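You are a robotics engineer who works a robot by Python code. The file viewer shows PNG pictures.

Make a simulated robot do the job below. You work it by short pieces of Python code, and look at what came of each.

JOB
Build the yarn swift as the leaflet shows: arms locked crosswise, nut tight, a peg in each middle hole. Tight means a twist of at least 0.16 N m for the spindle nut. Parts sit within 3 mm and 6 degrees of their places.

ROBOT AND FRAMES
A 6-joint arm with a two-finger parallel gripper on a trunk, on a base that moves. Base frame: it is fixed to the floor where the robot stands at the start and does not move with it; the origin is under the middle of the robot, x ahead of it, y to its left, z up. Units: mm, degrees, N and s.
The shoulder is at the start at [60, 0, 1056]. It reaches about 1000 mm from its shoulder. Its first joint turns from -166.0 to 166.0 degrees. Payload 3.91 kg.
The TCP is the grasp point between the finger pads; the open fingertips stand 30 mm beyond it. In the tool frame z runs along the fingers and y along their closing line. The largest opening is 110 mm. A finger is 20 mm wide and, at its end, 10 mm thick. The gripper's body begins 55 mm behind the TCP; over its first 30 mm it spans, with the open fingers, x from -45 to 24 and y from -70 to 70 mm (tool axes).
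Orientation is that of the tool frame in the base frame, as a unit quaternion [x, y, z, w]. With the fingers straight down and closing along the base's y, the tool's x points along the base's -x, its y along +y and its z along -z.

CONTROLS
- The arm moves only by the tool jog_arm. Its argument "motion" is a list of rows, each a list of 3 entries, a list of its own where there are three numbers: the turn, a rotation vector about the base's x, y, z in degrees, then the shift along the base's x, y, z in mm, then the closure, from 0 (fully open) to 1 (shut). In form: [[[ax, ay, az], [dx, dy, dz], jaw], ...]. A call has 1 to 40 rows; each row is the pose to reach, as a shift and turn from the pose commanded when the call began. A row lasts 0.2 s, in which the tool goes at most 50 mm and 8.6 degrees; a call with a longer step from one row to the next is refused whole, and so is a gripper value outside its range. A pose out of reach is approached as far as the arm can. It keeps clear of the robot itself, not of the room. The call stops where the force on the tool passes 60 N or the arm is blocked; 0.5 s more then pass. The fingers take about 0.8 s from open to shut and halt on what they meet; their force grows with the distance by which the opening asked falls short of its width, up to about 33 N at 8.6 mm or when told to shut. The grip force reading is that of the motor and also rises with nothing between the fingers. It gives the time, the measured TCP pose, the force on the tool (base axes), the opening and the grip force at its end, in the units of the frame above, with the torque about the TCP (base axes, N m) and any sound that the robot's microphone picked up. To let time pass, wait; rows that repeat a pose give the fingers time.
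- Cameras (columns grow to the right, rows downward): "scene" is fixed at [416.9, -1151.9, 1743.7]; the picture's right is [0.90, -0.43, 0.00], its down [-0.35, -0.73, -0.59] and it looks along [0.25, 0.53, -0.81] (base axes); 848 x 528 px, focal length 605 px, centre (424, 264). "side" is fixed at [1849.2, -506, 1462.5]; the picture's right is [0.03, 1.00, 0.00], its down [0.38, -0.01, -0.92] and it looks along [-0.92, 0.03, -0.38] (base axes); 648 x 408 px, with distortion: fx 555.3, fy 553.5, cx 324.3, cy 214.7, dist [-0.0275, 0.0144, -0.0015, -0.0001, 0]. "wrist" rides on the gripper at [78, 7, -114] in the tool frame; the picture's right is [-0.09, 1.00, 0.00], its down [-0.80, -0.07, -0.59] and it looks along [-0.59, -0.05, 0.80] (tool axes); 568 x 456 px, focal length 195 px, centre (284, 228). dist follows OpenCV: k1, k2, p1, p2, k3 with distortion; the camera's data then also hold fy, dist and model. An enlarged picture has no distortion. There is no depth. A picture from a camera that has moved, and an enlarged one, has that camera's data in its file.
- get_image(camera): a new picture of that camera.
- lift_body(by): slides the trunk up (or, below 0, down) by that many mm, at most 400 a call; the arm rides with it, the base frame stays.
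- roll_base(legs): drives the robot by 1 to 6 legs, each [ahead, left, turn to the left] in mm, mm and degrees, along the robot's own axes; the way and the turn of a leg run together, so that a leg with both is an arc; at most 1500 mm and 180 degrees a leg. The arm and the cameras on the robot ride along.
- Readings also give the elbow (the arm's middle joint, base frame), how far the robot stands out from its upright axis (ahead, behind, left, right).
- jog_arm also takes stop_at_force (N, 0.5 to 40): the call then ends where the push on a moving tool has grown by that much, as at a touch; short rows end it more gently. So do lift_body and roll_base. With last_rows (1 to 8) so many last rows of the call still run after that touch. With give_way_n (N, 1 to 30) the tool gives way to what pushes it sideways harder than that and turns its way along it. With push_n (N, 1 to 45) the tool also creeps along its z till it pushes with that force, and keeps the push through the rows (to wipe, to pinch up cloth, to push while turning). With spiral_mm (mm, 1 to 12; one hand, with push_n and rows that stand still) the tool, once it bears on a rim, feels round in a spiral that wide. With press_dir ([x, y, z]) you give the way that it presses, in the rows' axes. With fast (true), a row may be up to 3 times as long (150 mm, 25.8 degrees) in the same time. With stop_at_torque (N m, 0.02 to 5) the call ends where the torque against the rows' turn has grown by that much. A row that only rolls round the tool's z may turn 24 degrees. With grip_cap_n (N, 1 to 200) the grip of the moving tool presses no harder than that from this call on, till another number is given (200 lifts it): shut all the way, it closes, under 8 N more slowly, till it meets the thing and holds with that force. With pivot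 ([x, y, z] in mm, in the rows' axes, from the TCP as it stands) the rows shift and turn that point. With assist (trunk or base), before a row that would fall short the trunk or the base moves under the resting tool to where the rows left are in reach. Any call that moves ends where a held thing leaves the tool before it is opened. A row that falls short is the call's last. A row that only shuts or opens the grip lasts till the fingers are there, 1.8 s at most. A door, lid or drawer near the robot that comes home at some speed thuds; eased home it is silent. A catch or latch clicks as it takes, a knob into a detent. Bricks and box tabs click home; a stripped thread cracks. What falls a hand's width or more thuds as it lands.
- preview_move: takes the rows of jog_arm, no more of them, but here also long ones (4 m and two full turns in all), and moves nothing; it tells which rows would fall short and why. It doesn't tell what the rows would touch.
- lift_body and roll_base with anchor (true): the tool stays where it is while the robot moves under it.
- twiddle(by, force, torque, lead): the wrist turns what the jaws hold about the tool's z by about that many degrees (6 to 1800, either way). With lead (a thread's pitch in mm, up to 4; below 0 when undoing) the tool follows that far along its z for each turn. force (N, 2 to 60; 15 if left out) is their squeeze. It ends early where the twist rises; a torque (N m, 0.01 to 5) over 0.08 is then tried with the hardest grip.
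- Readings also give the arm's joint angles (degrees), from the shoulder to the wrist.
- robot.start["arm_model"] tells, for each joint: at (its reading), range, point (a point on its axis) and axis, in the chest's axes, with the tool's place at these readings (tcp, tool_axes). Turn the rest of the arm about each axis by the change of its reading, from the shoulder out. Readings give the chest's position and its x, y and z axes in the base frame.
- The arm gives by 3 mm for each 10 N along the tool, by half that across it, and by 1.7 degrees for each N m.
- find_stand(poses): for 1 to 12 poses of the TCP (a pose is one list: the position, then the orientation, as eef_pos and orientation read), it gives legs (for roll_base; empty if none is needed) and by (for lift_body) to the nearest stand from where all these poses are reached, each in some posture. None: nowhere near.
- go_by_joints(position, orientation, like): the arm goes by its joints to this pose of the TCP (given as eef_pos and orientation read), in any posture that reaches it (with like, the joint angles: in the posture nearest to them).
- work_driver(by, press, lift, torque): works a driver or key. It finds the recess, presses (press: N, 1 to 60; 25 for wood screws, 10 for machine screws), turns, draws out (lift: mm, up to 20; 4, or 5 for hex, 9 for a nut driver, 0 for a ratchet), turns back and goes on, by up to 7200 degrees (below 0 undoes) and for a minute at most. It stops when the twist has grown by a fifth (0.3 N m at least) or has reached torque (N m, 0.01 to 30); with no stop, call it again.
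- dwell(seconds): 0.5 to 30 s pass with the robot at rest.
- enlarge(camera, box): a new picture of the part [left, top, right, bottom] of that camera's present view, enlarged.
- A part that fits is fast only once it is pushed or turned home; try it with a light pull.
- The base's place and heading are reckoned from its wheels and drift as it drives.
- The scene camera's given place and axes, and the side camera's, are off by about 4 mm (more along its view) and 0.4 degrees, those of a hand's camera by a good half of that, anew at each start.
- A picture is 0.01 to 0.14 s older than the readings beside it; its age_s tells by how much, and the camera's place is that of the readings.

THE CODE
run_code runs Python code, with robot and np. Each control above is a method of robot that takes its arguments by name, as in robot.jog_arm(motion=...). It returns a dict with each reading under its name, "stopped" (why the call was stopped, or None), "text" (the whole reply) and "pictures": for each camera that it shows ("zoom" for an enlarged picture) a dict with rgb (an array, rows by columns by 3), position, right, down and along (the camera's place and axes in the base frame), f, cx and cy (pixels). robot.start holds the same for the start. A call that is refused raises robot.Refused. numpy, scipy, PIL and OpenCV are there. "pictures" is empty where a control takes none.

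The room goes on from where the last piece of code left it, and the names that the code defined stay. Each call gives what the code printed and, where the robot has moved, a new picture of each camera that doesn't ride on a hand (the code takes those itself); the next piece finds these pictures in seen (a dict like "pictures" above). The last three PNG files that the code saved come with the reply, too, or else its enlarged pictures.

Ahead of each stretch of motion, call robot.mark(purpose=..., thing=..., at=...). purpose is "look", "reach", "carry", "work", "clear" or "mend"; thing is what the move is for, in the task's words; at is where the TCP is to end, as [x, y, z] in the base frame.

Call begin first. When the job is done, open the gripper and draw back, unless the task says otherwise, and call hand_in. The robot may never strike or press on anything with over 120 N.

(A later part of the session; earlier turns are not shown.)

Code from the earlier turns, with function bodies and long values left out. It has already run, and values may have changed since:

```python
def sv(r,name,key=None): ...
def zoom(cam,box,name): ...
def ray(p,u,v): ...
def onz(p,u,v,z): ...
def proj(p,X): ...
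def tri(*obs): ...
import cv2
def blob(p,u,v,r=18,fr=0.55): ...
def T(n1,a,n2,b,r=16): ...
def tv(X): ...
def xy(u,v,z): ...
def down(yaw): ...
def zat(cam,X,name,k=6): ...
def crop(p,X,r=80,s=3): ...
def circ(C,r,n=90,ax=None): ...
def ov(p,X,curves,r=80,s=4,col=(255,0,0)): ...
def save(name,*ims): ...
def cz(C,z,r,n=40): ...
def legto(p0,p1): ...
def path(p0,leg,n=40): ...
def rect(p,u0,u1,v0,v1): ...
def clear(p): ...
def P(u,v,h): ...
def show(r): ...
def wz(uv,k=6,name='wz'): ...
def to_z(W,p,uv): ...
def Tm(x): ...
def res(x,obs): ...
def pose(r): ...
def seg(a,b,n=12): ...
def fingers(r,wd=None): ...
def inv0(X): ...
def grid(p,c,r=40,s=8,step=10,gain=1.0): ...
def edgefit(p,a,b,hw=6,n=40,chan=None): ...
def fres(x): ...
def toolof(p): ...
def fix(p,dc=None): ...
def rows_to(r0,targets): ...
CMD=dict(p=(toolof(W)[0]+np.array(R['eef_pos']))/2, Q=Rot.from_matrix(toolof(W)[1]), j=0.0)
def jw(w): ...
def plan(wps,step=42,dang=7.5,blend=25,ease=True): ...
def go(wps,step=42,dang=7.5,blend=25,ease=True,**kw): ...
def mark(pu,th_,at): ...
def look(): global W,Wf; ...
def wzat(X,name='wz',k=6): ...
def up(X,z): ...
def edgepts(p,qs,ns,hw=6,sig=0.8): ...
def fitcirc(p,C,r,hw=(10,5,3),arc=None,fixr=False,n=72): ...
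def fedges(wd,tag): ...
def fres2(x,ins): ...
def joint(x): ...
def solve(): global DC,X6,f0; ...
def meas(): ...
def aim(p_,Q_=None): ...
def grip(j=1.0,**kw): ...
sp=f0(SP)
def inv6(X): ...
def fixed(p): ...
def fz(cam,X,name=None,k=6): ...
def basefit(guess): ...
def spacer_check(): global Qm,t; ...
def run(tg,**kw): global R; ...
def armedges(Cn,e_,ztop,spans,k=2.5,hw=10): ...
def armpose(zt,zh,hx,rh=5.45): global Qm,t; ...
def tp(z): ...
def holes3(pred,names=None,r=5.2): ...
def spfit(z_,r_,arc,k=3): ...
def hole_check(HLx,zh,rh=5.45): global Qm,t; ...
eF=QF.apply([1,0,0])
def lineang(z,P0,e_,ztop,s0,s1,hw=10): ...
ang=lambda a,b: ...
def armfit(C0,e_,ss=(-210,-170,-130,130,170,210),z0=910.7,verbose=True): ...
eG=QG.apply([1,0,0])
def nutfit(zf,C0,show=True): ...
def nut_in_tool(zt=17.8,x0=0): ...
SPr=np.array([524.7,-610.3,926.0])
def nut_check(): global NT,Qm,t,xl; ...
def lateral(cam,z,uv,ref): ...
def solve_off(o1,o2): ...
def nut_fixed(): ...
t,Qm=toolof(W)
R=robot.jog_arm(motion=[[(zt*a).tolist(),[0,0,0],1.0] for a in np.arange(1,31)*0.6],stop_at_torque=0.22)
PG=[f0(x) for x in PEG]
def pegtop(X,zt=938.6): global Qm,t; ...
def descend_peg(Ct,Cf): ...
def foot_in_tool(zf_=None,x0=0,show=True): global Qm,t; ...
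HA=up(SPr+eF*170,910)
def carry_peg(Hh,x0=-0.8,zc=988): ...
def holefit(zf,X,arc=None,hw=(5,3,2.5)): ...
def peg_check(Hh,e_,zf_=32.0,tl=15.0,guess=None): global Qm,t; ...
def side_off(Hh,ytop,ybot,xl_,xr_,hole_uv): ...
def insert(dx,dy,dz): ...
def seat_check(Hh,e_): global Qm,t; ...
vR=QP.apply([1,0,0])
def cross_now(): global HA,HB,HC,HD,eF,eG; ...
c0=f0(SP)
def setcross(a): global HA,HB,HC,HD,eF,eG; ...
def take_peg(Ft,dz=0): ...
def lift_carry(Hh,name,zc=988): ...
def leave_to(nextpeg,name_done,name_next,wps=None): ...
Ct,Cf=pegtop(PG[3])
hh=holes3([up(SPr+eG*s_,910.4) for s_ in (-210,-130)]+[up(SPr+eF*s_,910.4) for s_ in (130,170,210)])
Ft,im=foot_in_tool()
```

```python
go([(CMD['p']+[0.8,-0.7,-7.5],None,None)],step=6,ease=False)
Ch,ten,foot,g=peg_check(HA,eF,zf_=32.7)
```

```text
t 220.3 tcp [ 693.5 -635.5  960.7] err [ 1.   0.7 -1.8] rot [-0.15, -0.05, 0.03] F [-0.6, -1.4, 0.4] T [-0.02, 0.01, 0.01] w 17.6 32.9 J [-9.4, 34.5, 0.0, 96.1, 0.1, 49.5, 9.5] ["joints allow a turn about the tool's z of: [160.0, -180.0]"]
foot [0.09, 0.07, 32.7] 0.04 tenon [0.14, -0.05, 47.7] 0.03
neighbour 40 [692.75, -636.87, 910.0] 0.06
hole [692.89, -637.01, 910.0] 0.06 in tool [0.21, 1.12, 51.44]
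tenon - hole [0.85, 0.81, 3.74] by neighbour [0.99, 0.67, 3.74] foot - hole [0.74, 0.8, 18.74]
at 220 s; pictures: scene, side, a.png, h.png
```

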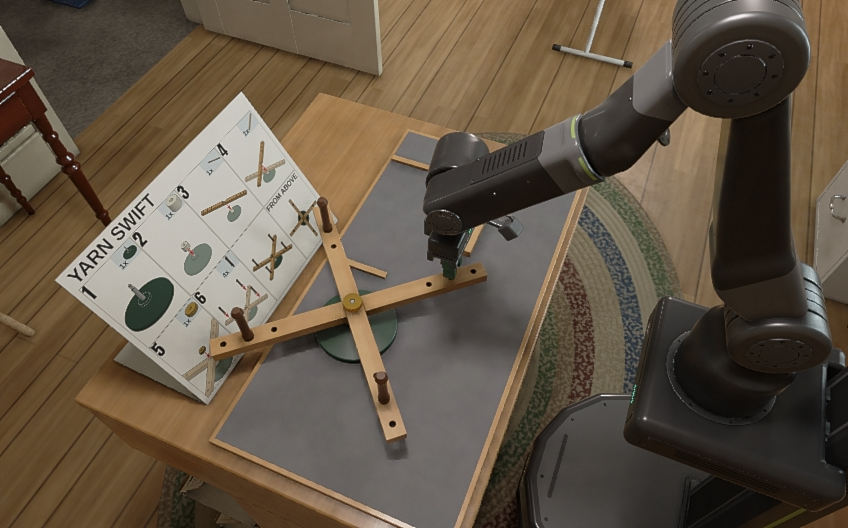

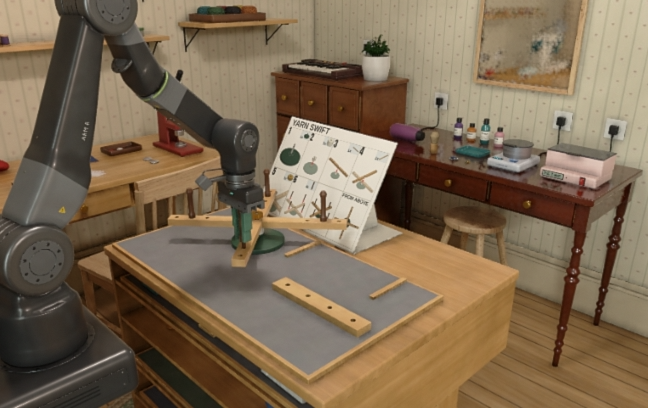

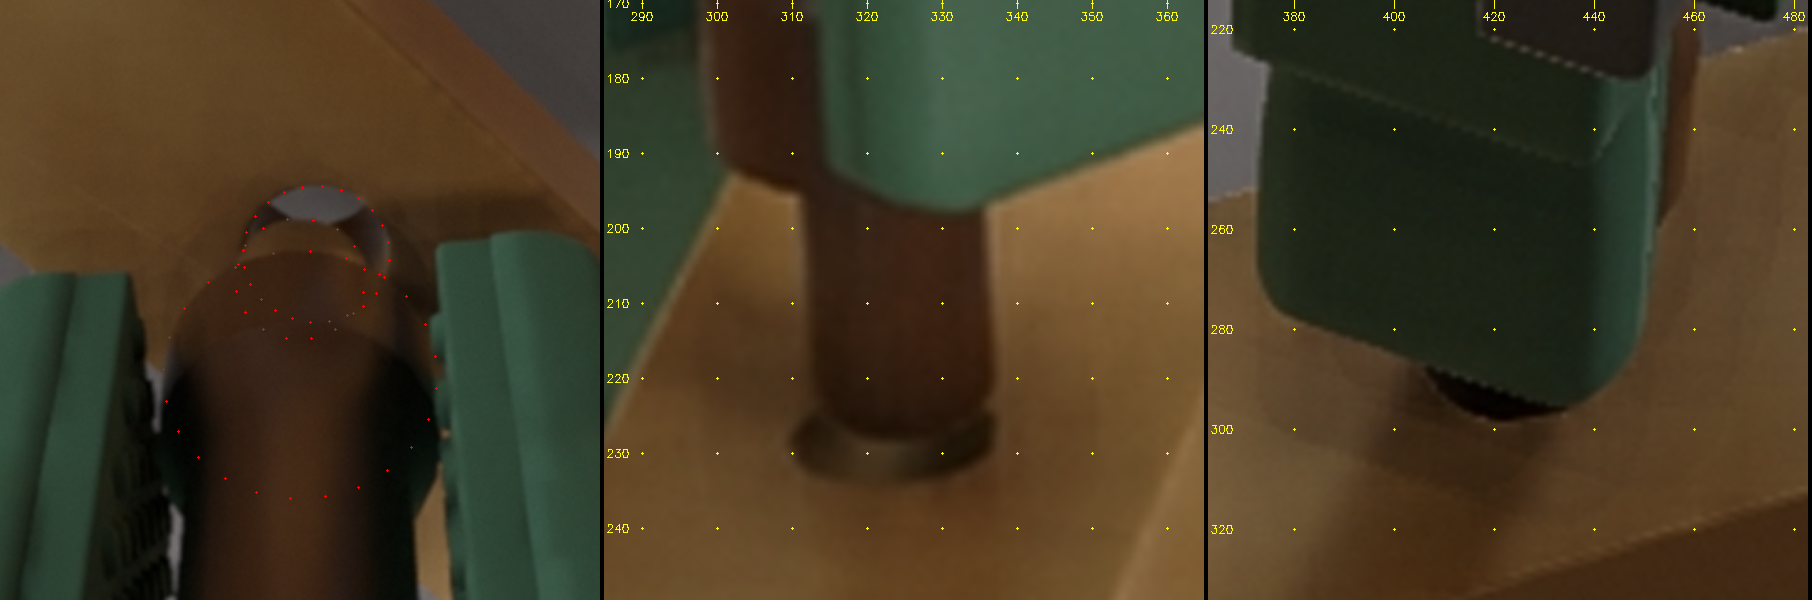

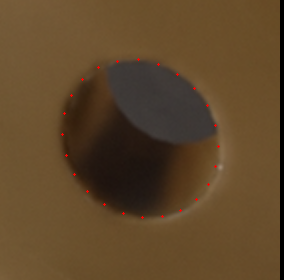

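```python
p0=CMD['p'].copy()
run([(p0+[-0.8,-0.6,-z_],CMD['Q'],1.0) for z_ in np.r_[0.4,np.linspace(3.5,17.3,5)]],stop_at_force=3.5)
seat_check(HA,eF)
```

```text
t 221.9 tcp [ 693.4 -634.2  943.7] err [ 1.7  2.6 -1.5] rot [0.0, -0.0, 0.03] F [0.3, -0.7, -0.2] T [-0.04, 0.01, -0.02] w 17.6 33.1 J [-9.4, 36.3, 0.0, 96.7, 0.2, 46.9, 9.4] ["joints allow a turn about the tool's z of: [160.0, -180.0]"]
foot z 911.2
opposite end hole, px from level: [ 0.3 -1.4]
at 222 s; pictures: scene, side, a.png
```

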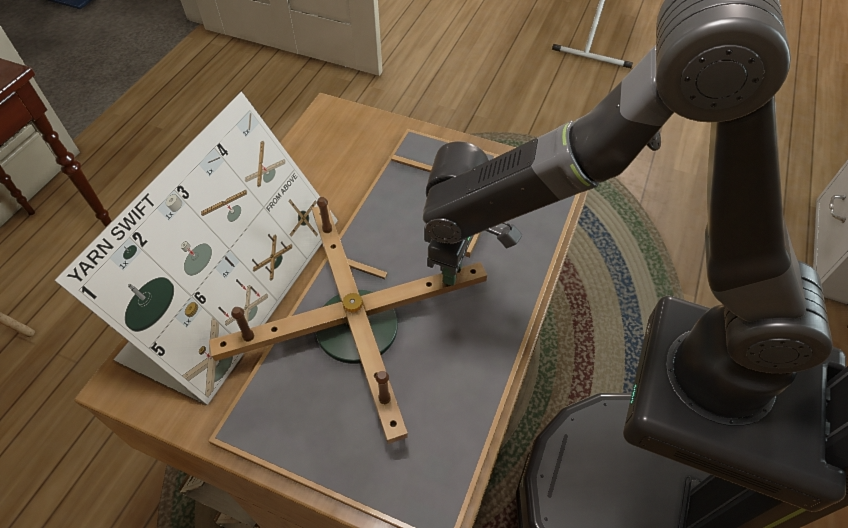

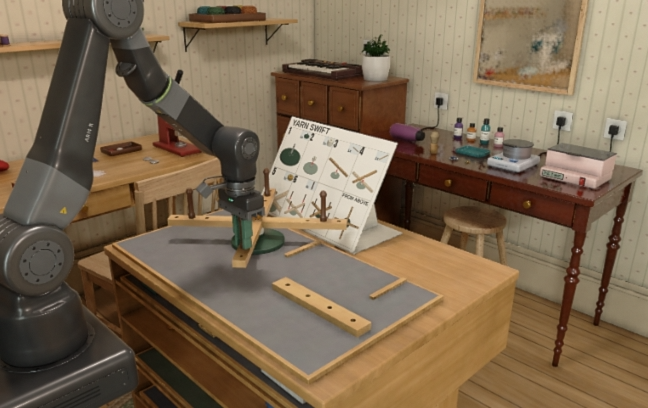

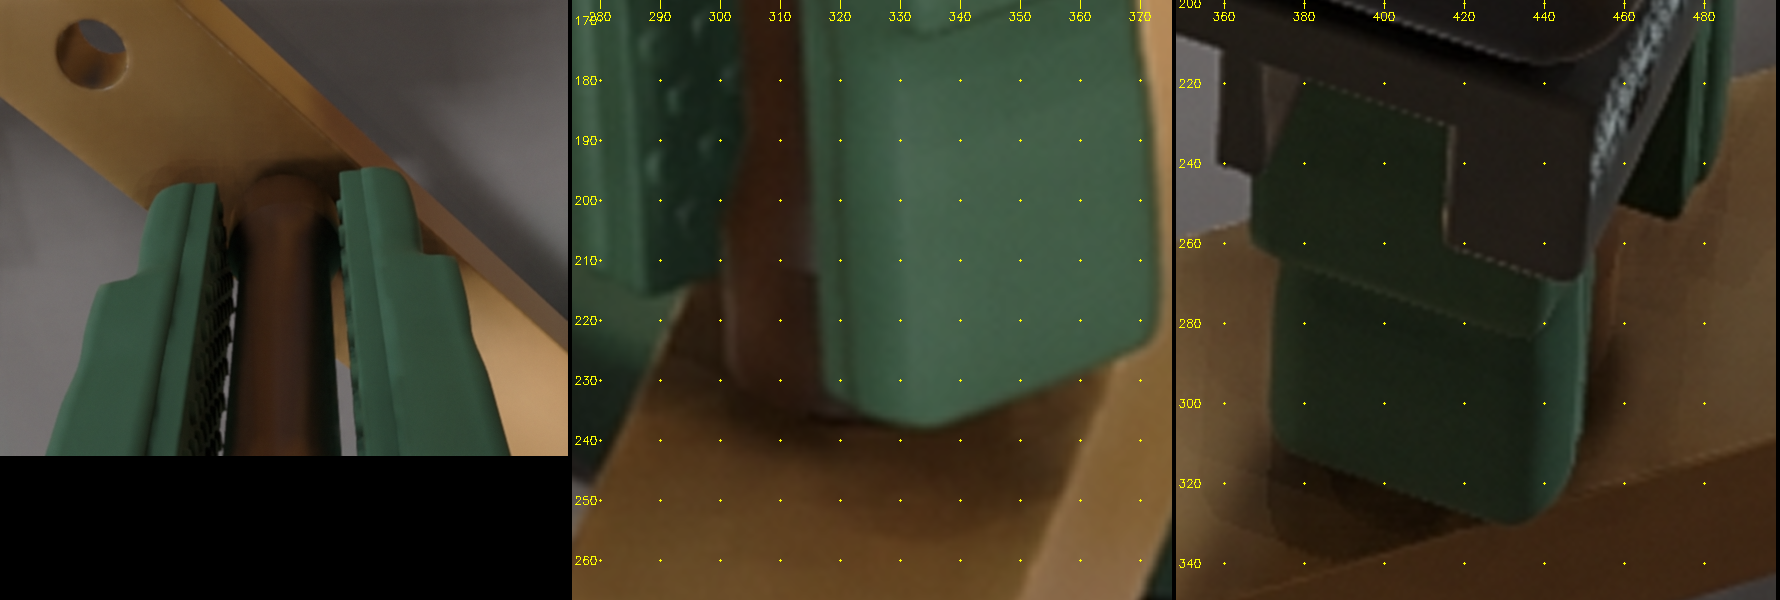

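```python
p0=CMD['p'].copy(); end=up(p0+vR*115,1140)
mark('clear','fourth peg',end)
run([(CMD['p'],CMD['Q'],jw(38))])
go([(p0+vR*6+[0,0,30],None,None),(p0+vR*40+[0,0,95],None,jw(60)),(end,None,0.0)],blend=15)
hh=holes3([up(SPr+e_*s_,910.4) for e_,s_ in [(eG,-210),(eF,210),(eF,-130),(eG,130)]])
aa=[float(ang(c0,h_)) for h_ in hh]; print(np.round(aa,2).tolist())
setcross((aa[0]+180+aa[1]+90)/2)
ims=[];ims2=[]
for nm,e_ in [('A',eF),('B',eG),('C',-eF),('D',-eG)]:
    X=up(c0+e_*170,910.4); cv_=[cz(X,910.4,9,20),cz(X,989,6,14)]
    ims.append(ov(fz('side',up(X,950)),up(X,950),cv_,r=135,s=1.6)); ims2.append(ov(fz('scene',up(X,950)),up(X,950),cv_,r=150,s=1.44))
save('a.png',*ims); save('b.png',*ims2)
```

```text
t 222.7 tcp [ 695.1 -635.1  944.8] err [ 3.4  1.7 -0.4] rot [-0.15, -0.05, 0.03] F [-0.3, -0.2, -0.4] T [0.0, 0.03, 0.01] w 37.6 0.0 J [-9.3, 36.2, 0.0, 96.8, 0.2, 47.0, 9.4] ['mean force: [-0.83, 0.07, -0.1]', "joints allow a turn about the tool's z of: [160.0, -180.0]"]
t 225.0 tcp [ 767.7 -725.4 1139.7] err [ 2.7  0.1 -0.3] rot [0.2, 0.16, 0.23] F [-0.2, 0.6, 0.4] T [-0.01, 0.01, 0.02] w 109.5 0.0 J [-12.9, 5.5, 0.0, 100.0, -0.1, 74.1, 13.0] ["joints allow a turn about the tool's z of: [160.0, -180.0]"]
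[ 494.9 -818.   910.4] d [ 1.9 -0.1 -0. ] 0.86
[ 733.2 -641.9  910.3] d [ 0.9  0.2 -0.1] 0.4
[ 398.  -591.8  910.6] d [ 1.8 -1.1  0.2] 0.96
[ 545.3 -482.8  910.6] d [ 1.  -1.   0.2] 0.63
[-98.37, -8.44, 171.42, 81.13]
at 225 s; pictures: scene, side, h.png, a.png, b.png
```

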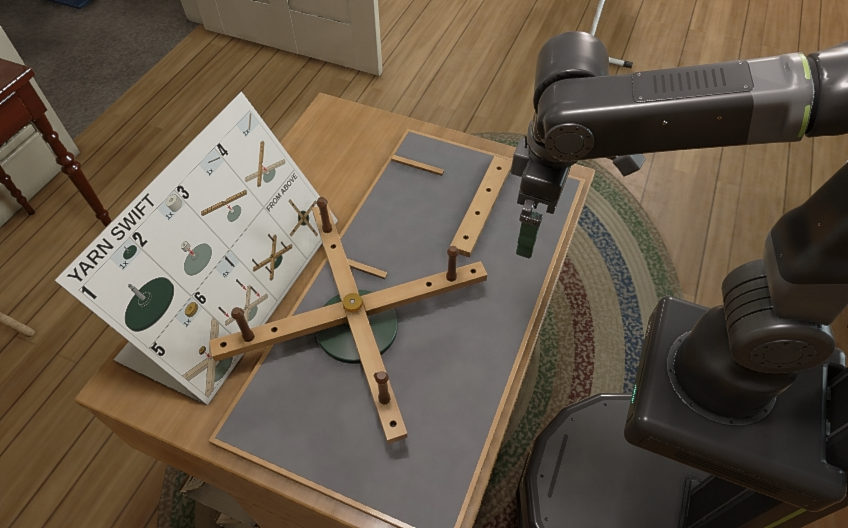

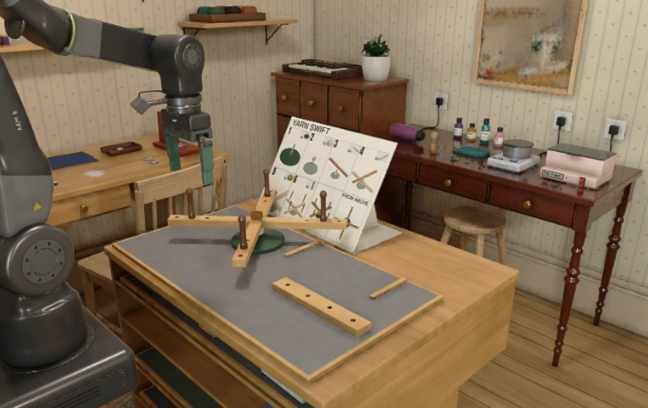

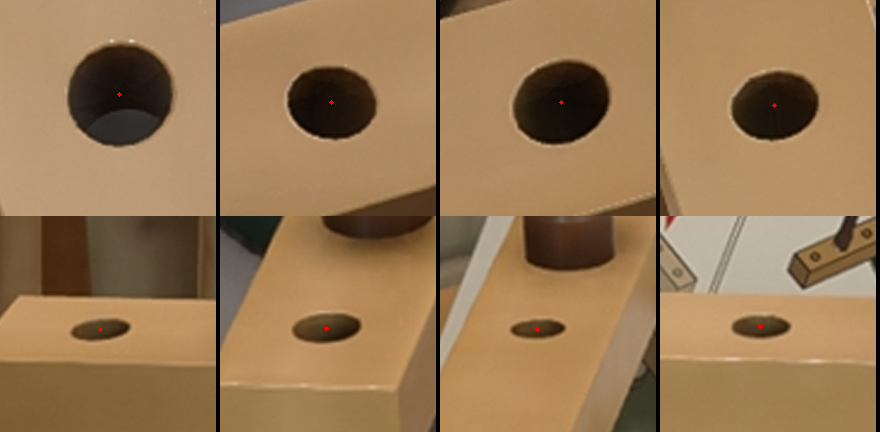

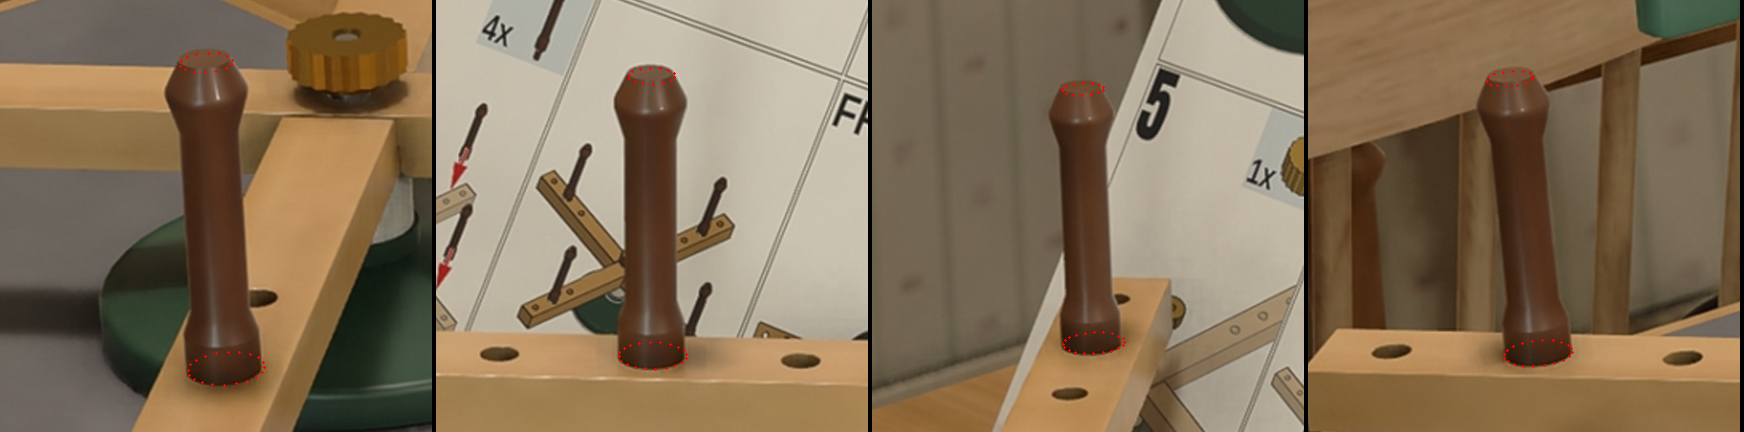

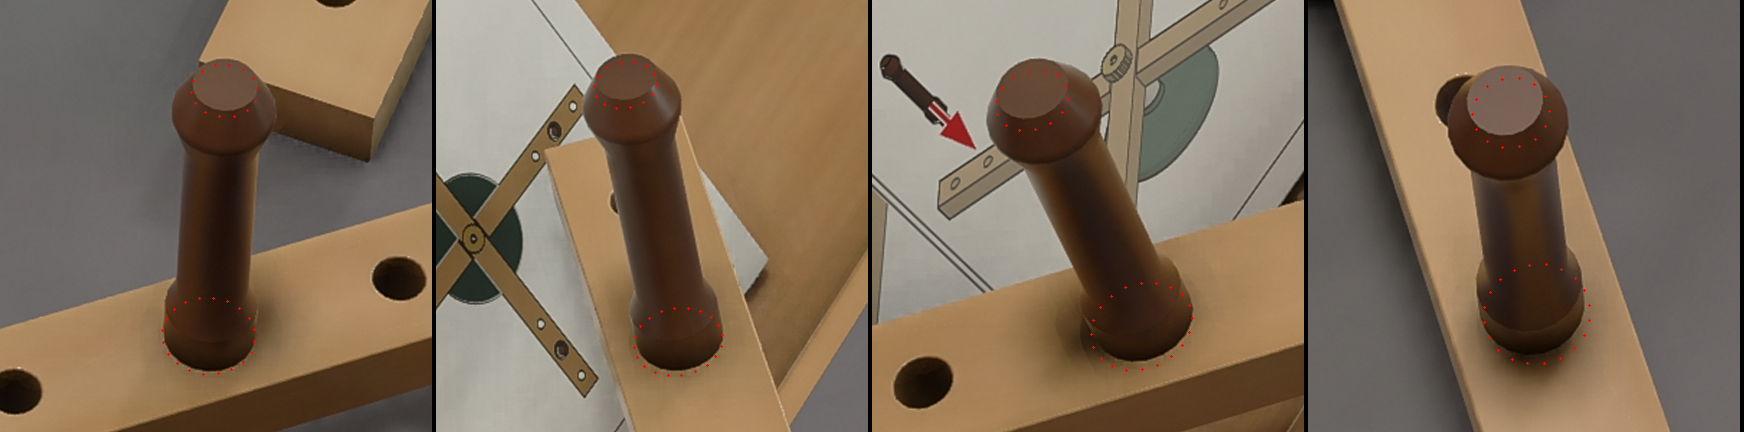

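```python
now=robot.get_image(camera='scene')['pictures']['scene']['rgb'].astype(float); st=robot.start['pictures']['scene']['rgb'].astype(float)
d=np.abs(now*st.mean()/now.mean()-st).mean(2)
d2=np.abs(cv2.Laplacian(cv2.GaussianBlur(now.mean(2),(0,0),1),cv2.CV_64F)-cv2.Laplacian(cv2.GaussianBlur(st.mean(2),(0,0),1),cv2.CV_64F))
save('a.png',np.repeat(np.clip(d2*25,0,255).astype(np.uint8)[...,None],3,2))
save('b.png',fz('side',up(sp,905),k=4)['rgb'],fz('scene',up(sp,905),k=4)['rgb'])
```

```text
at 225 s; pictures: a.png, b.png
```

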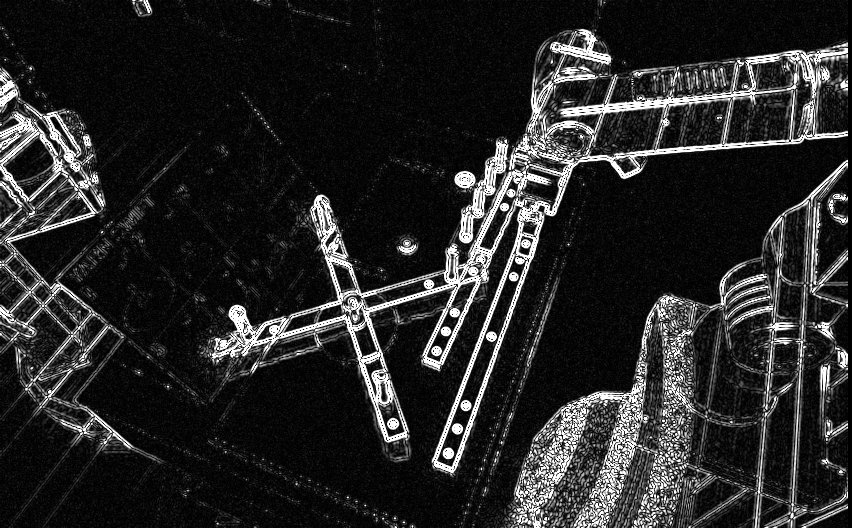

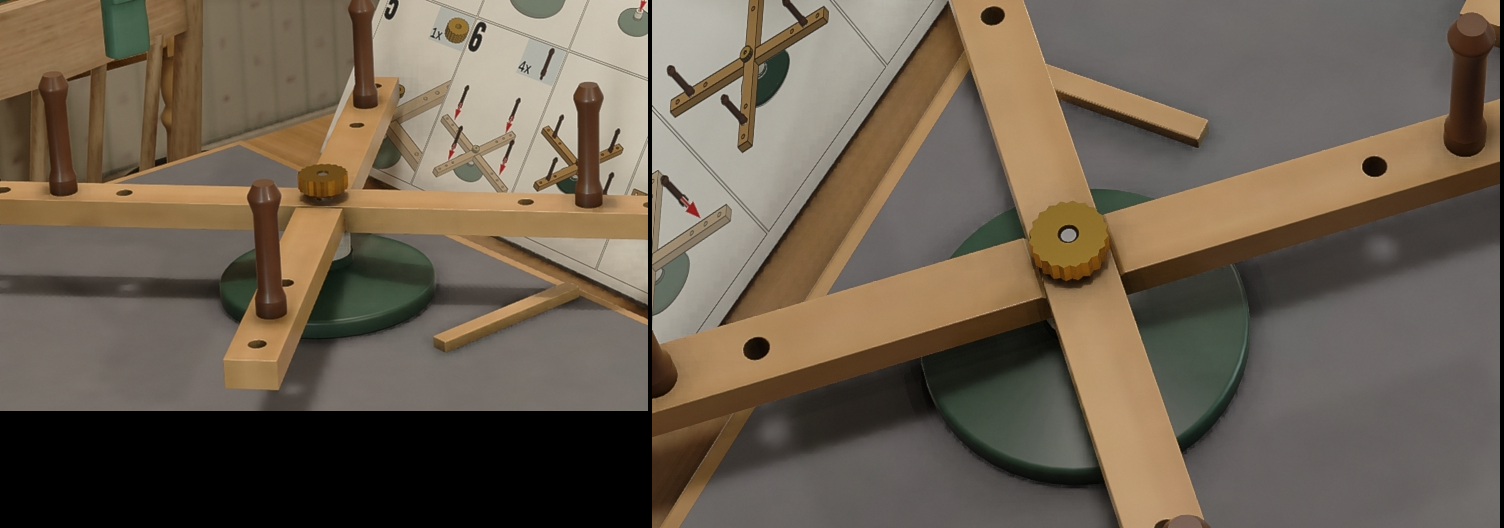

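Request:
hand_in()

```text
Handed in.
```

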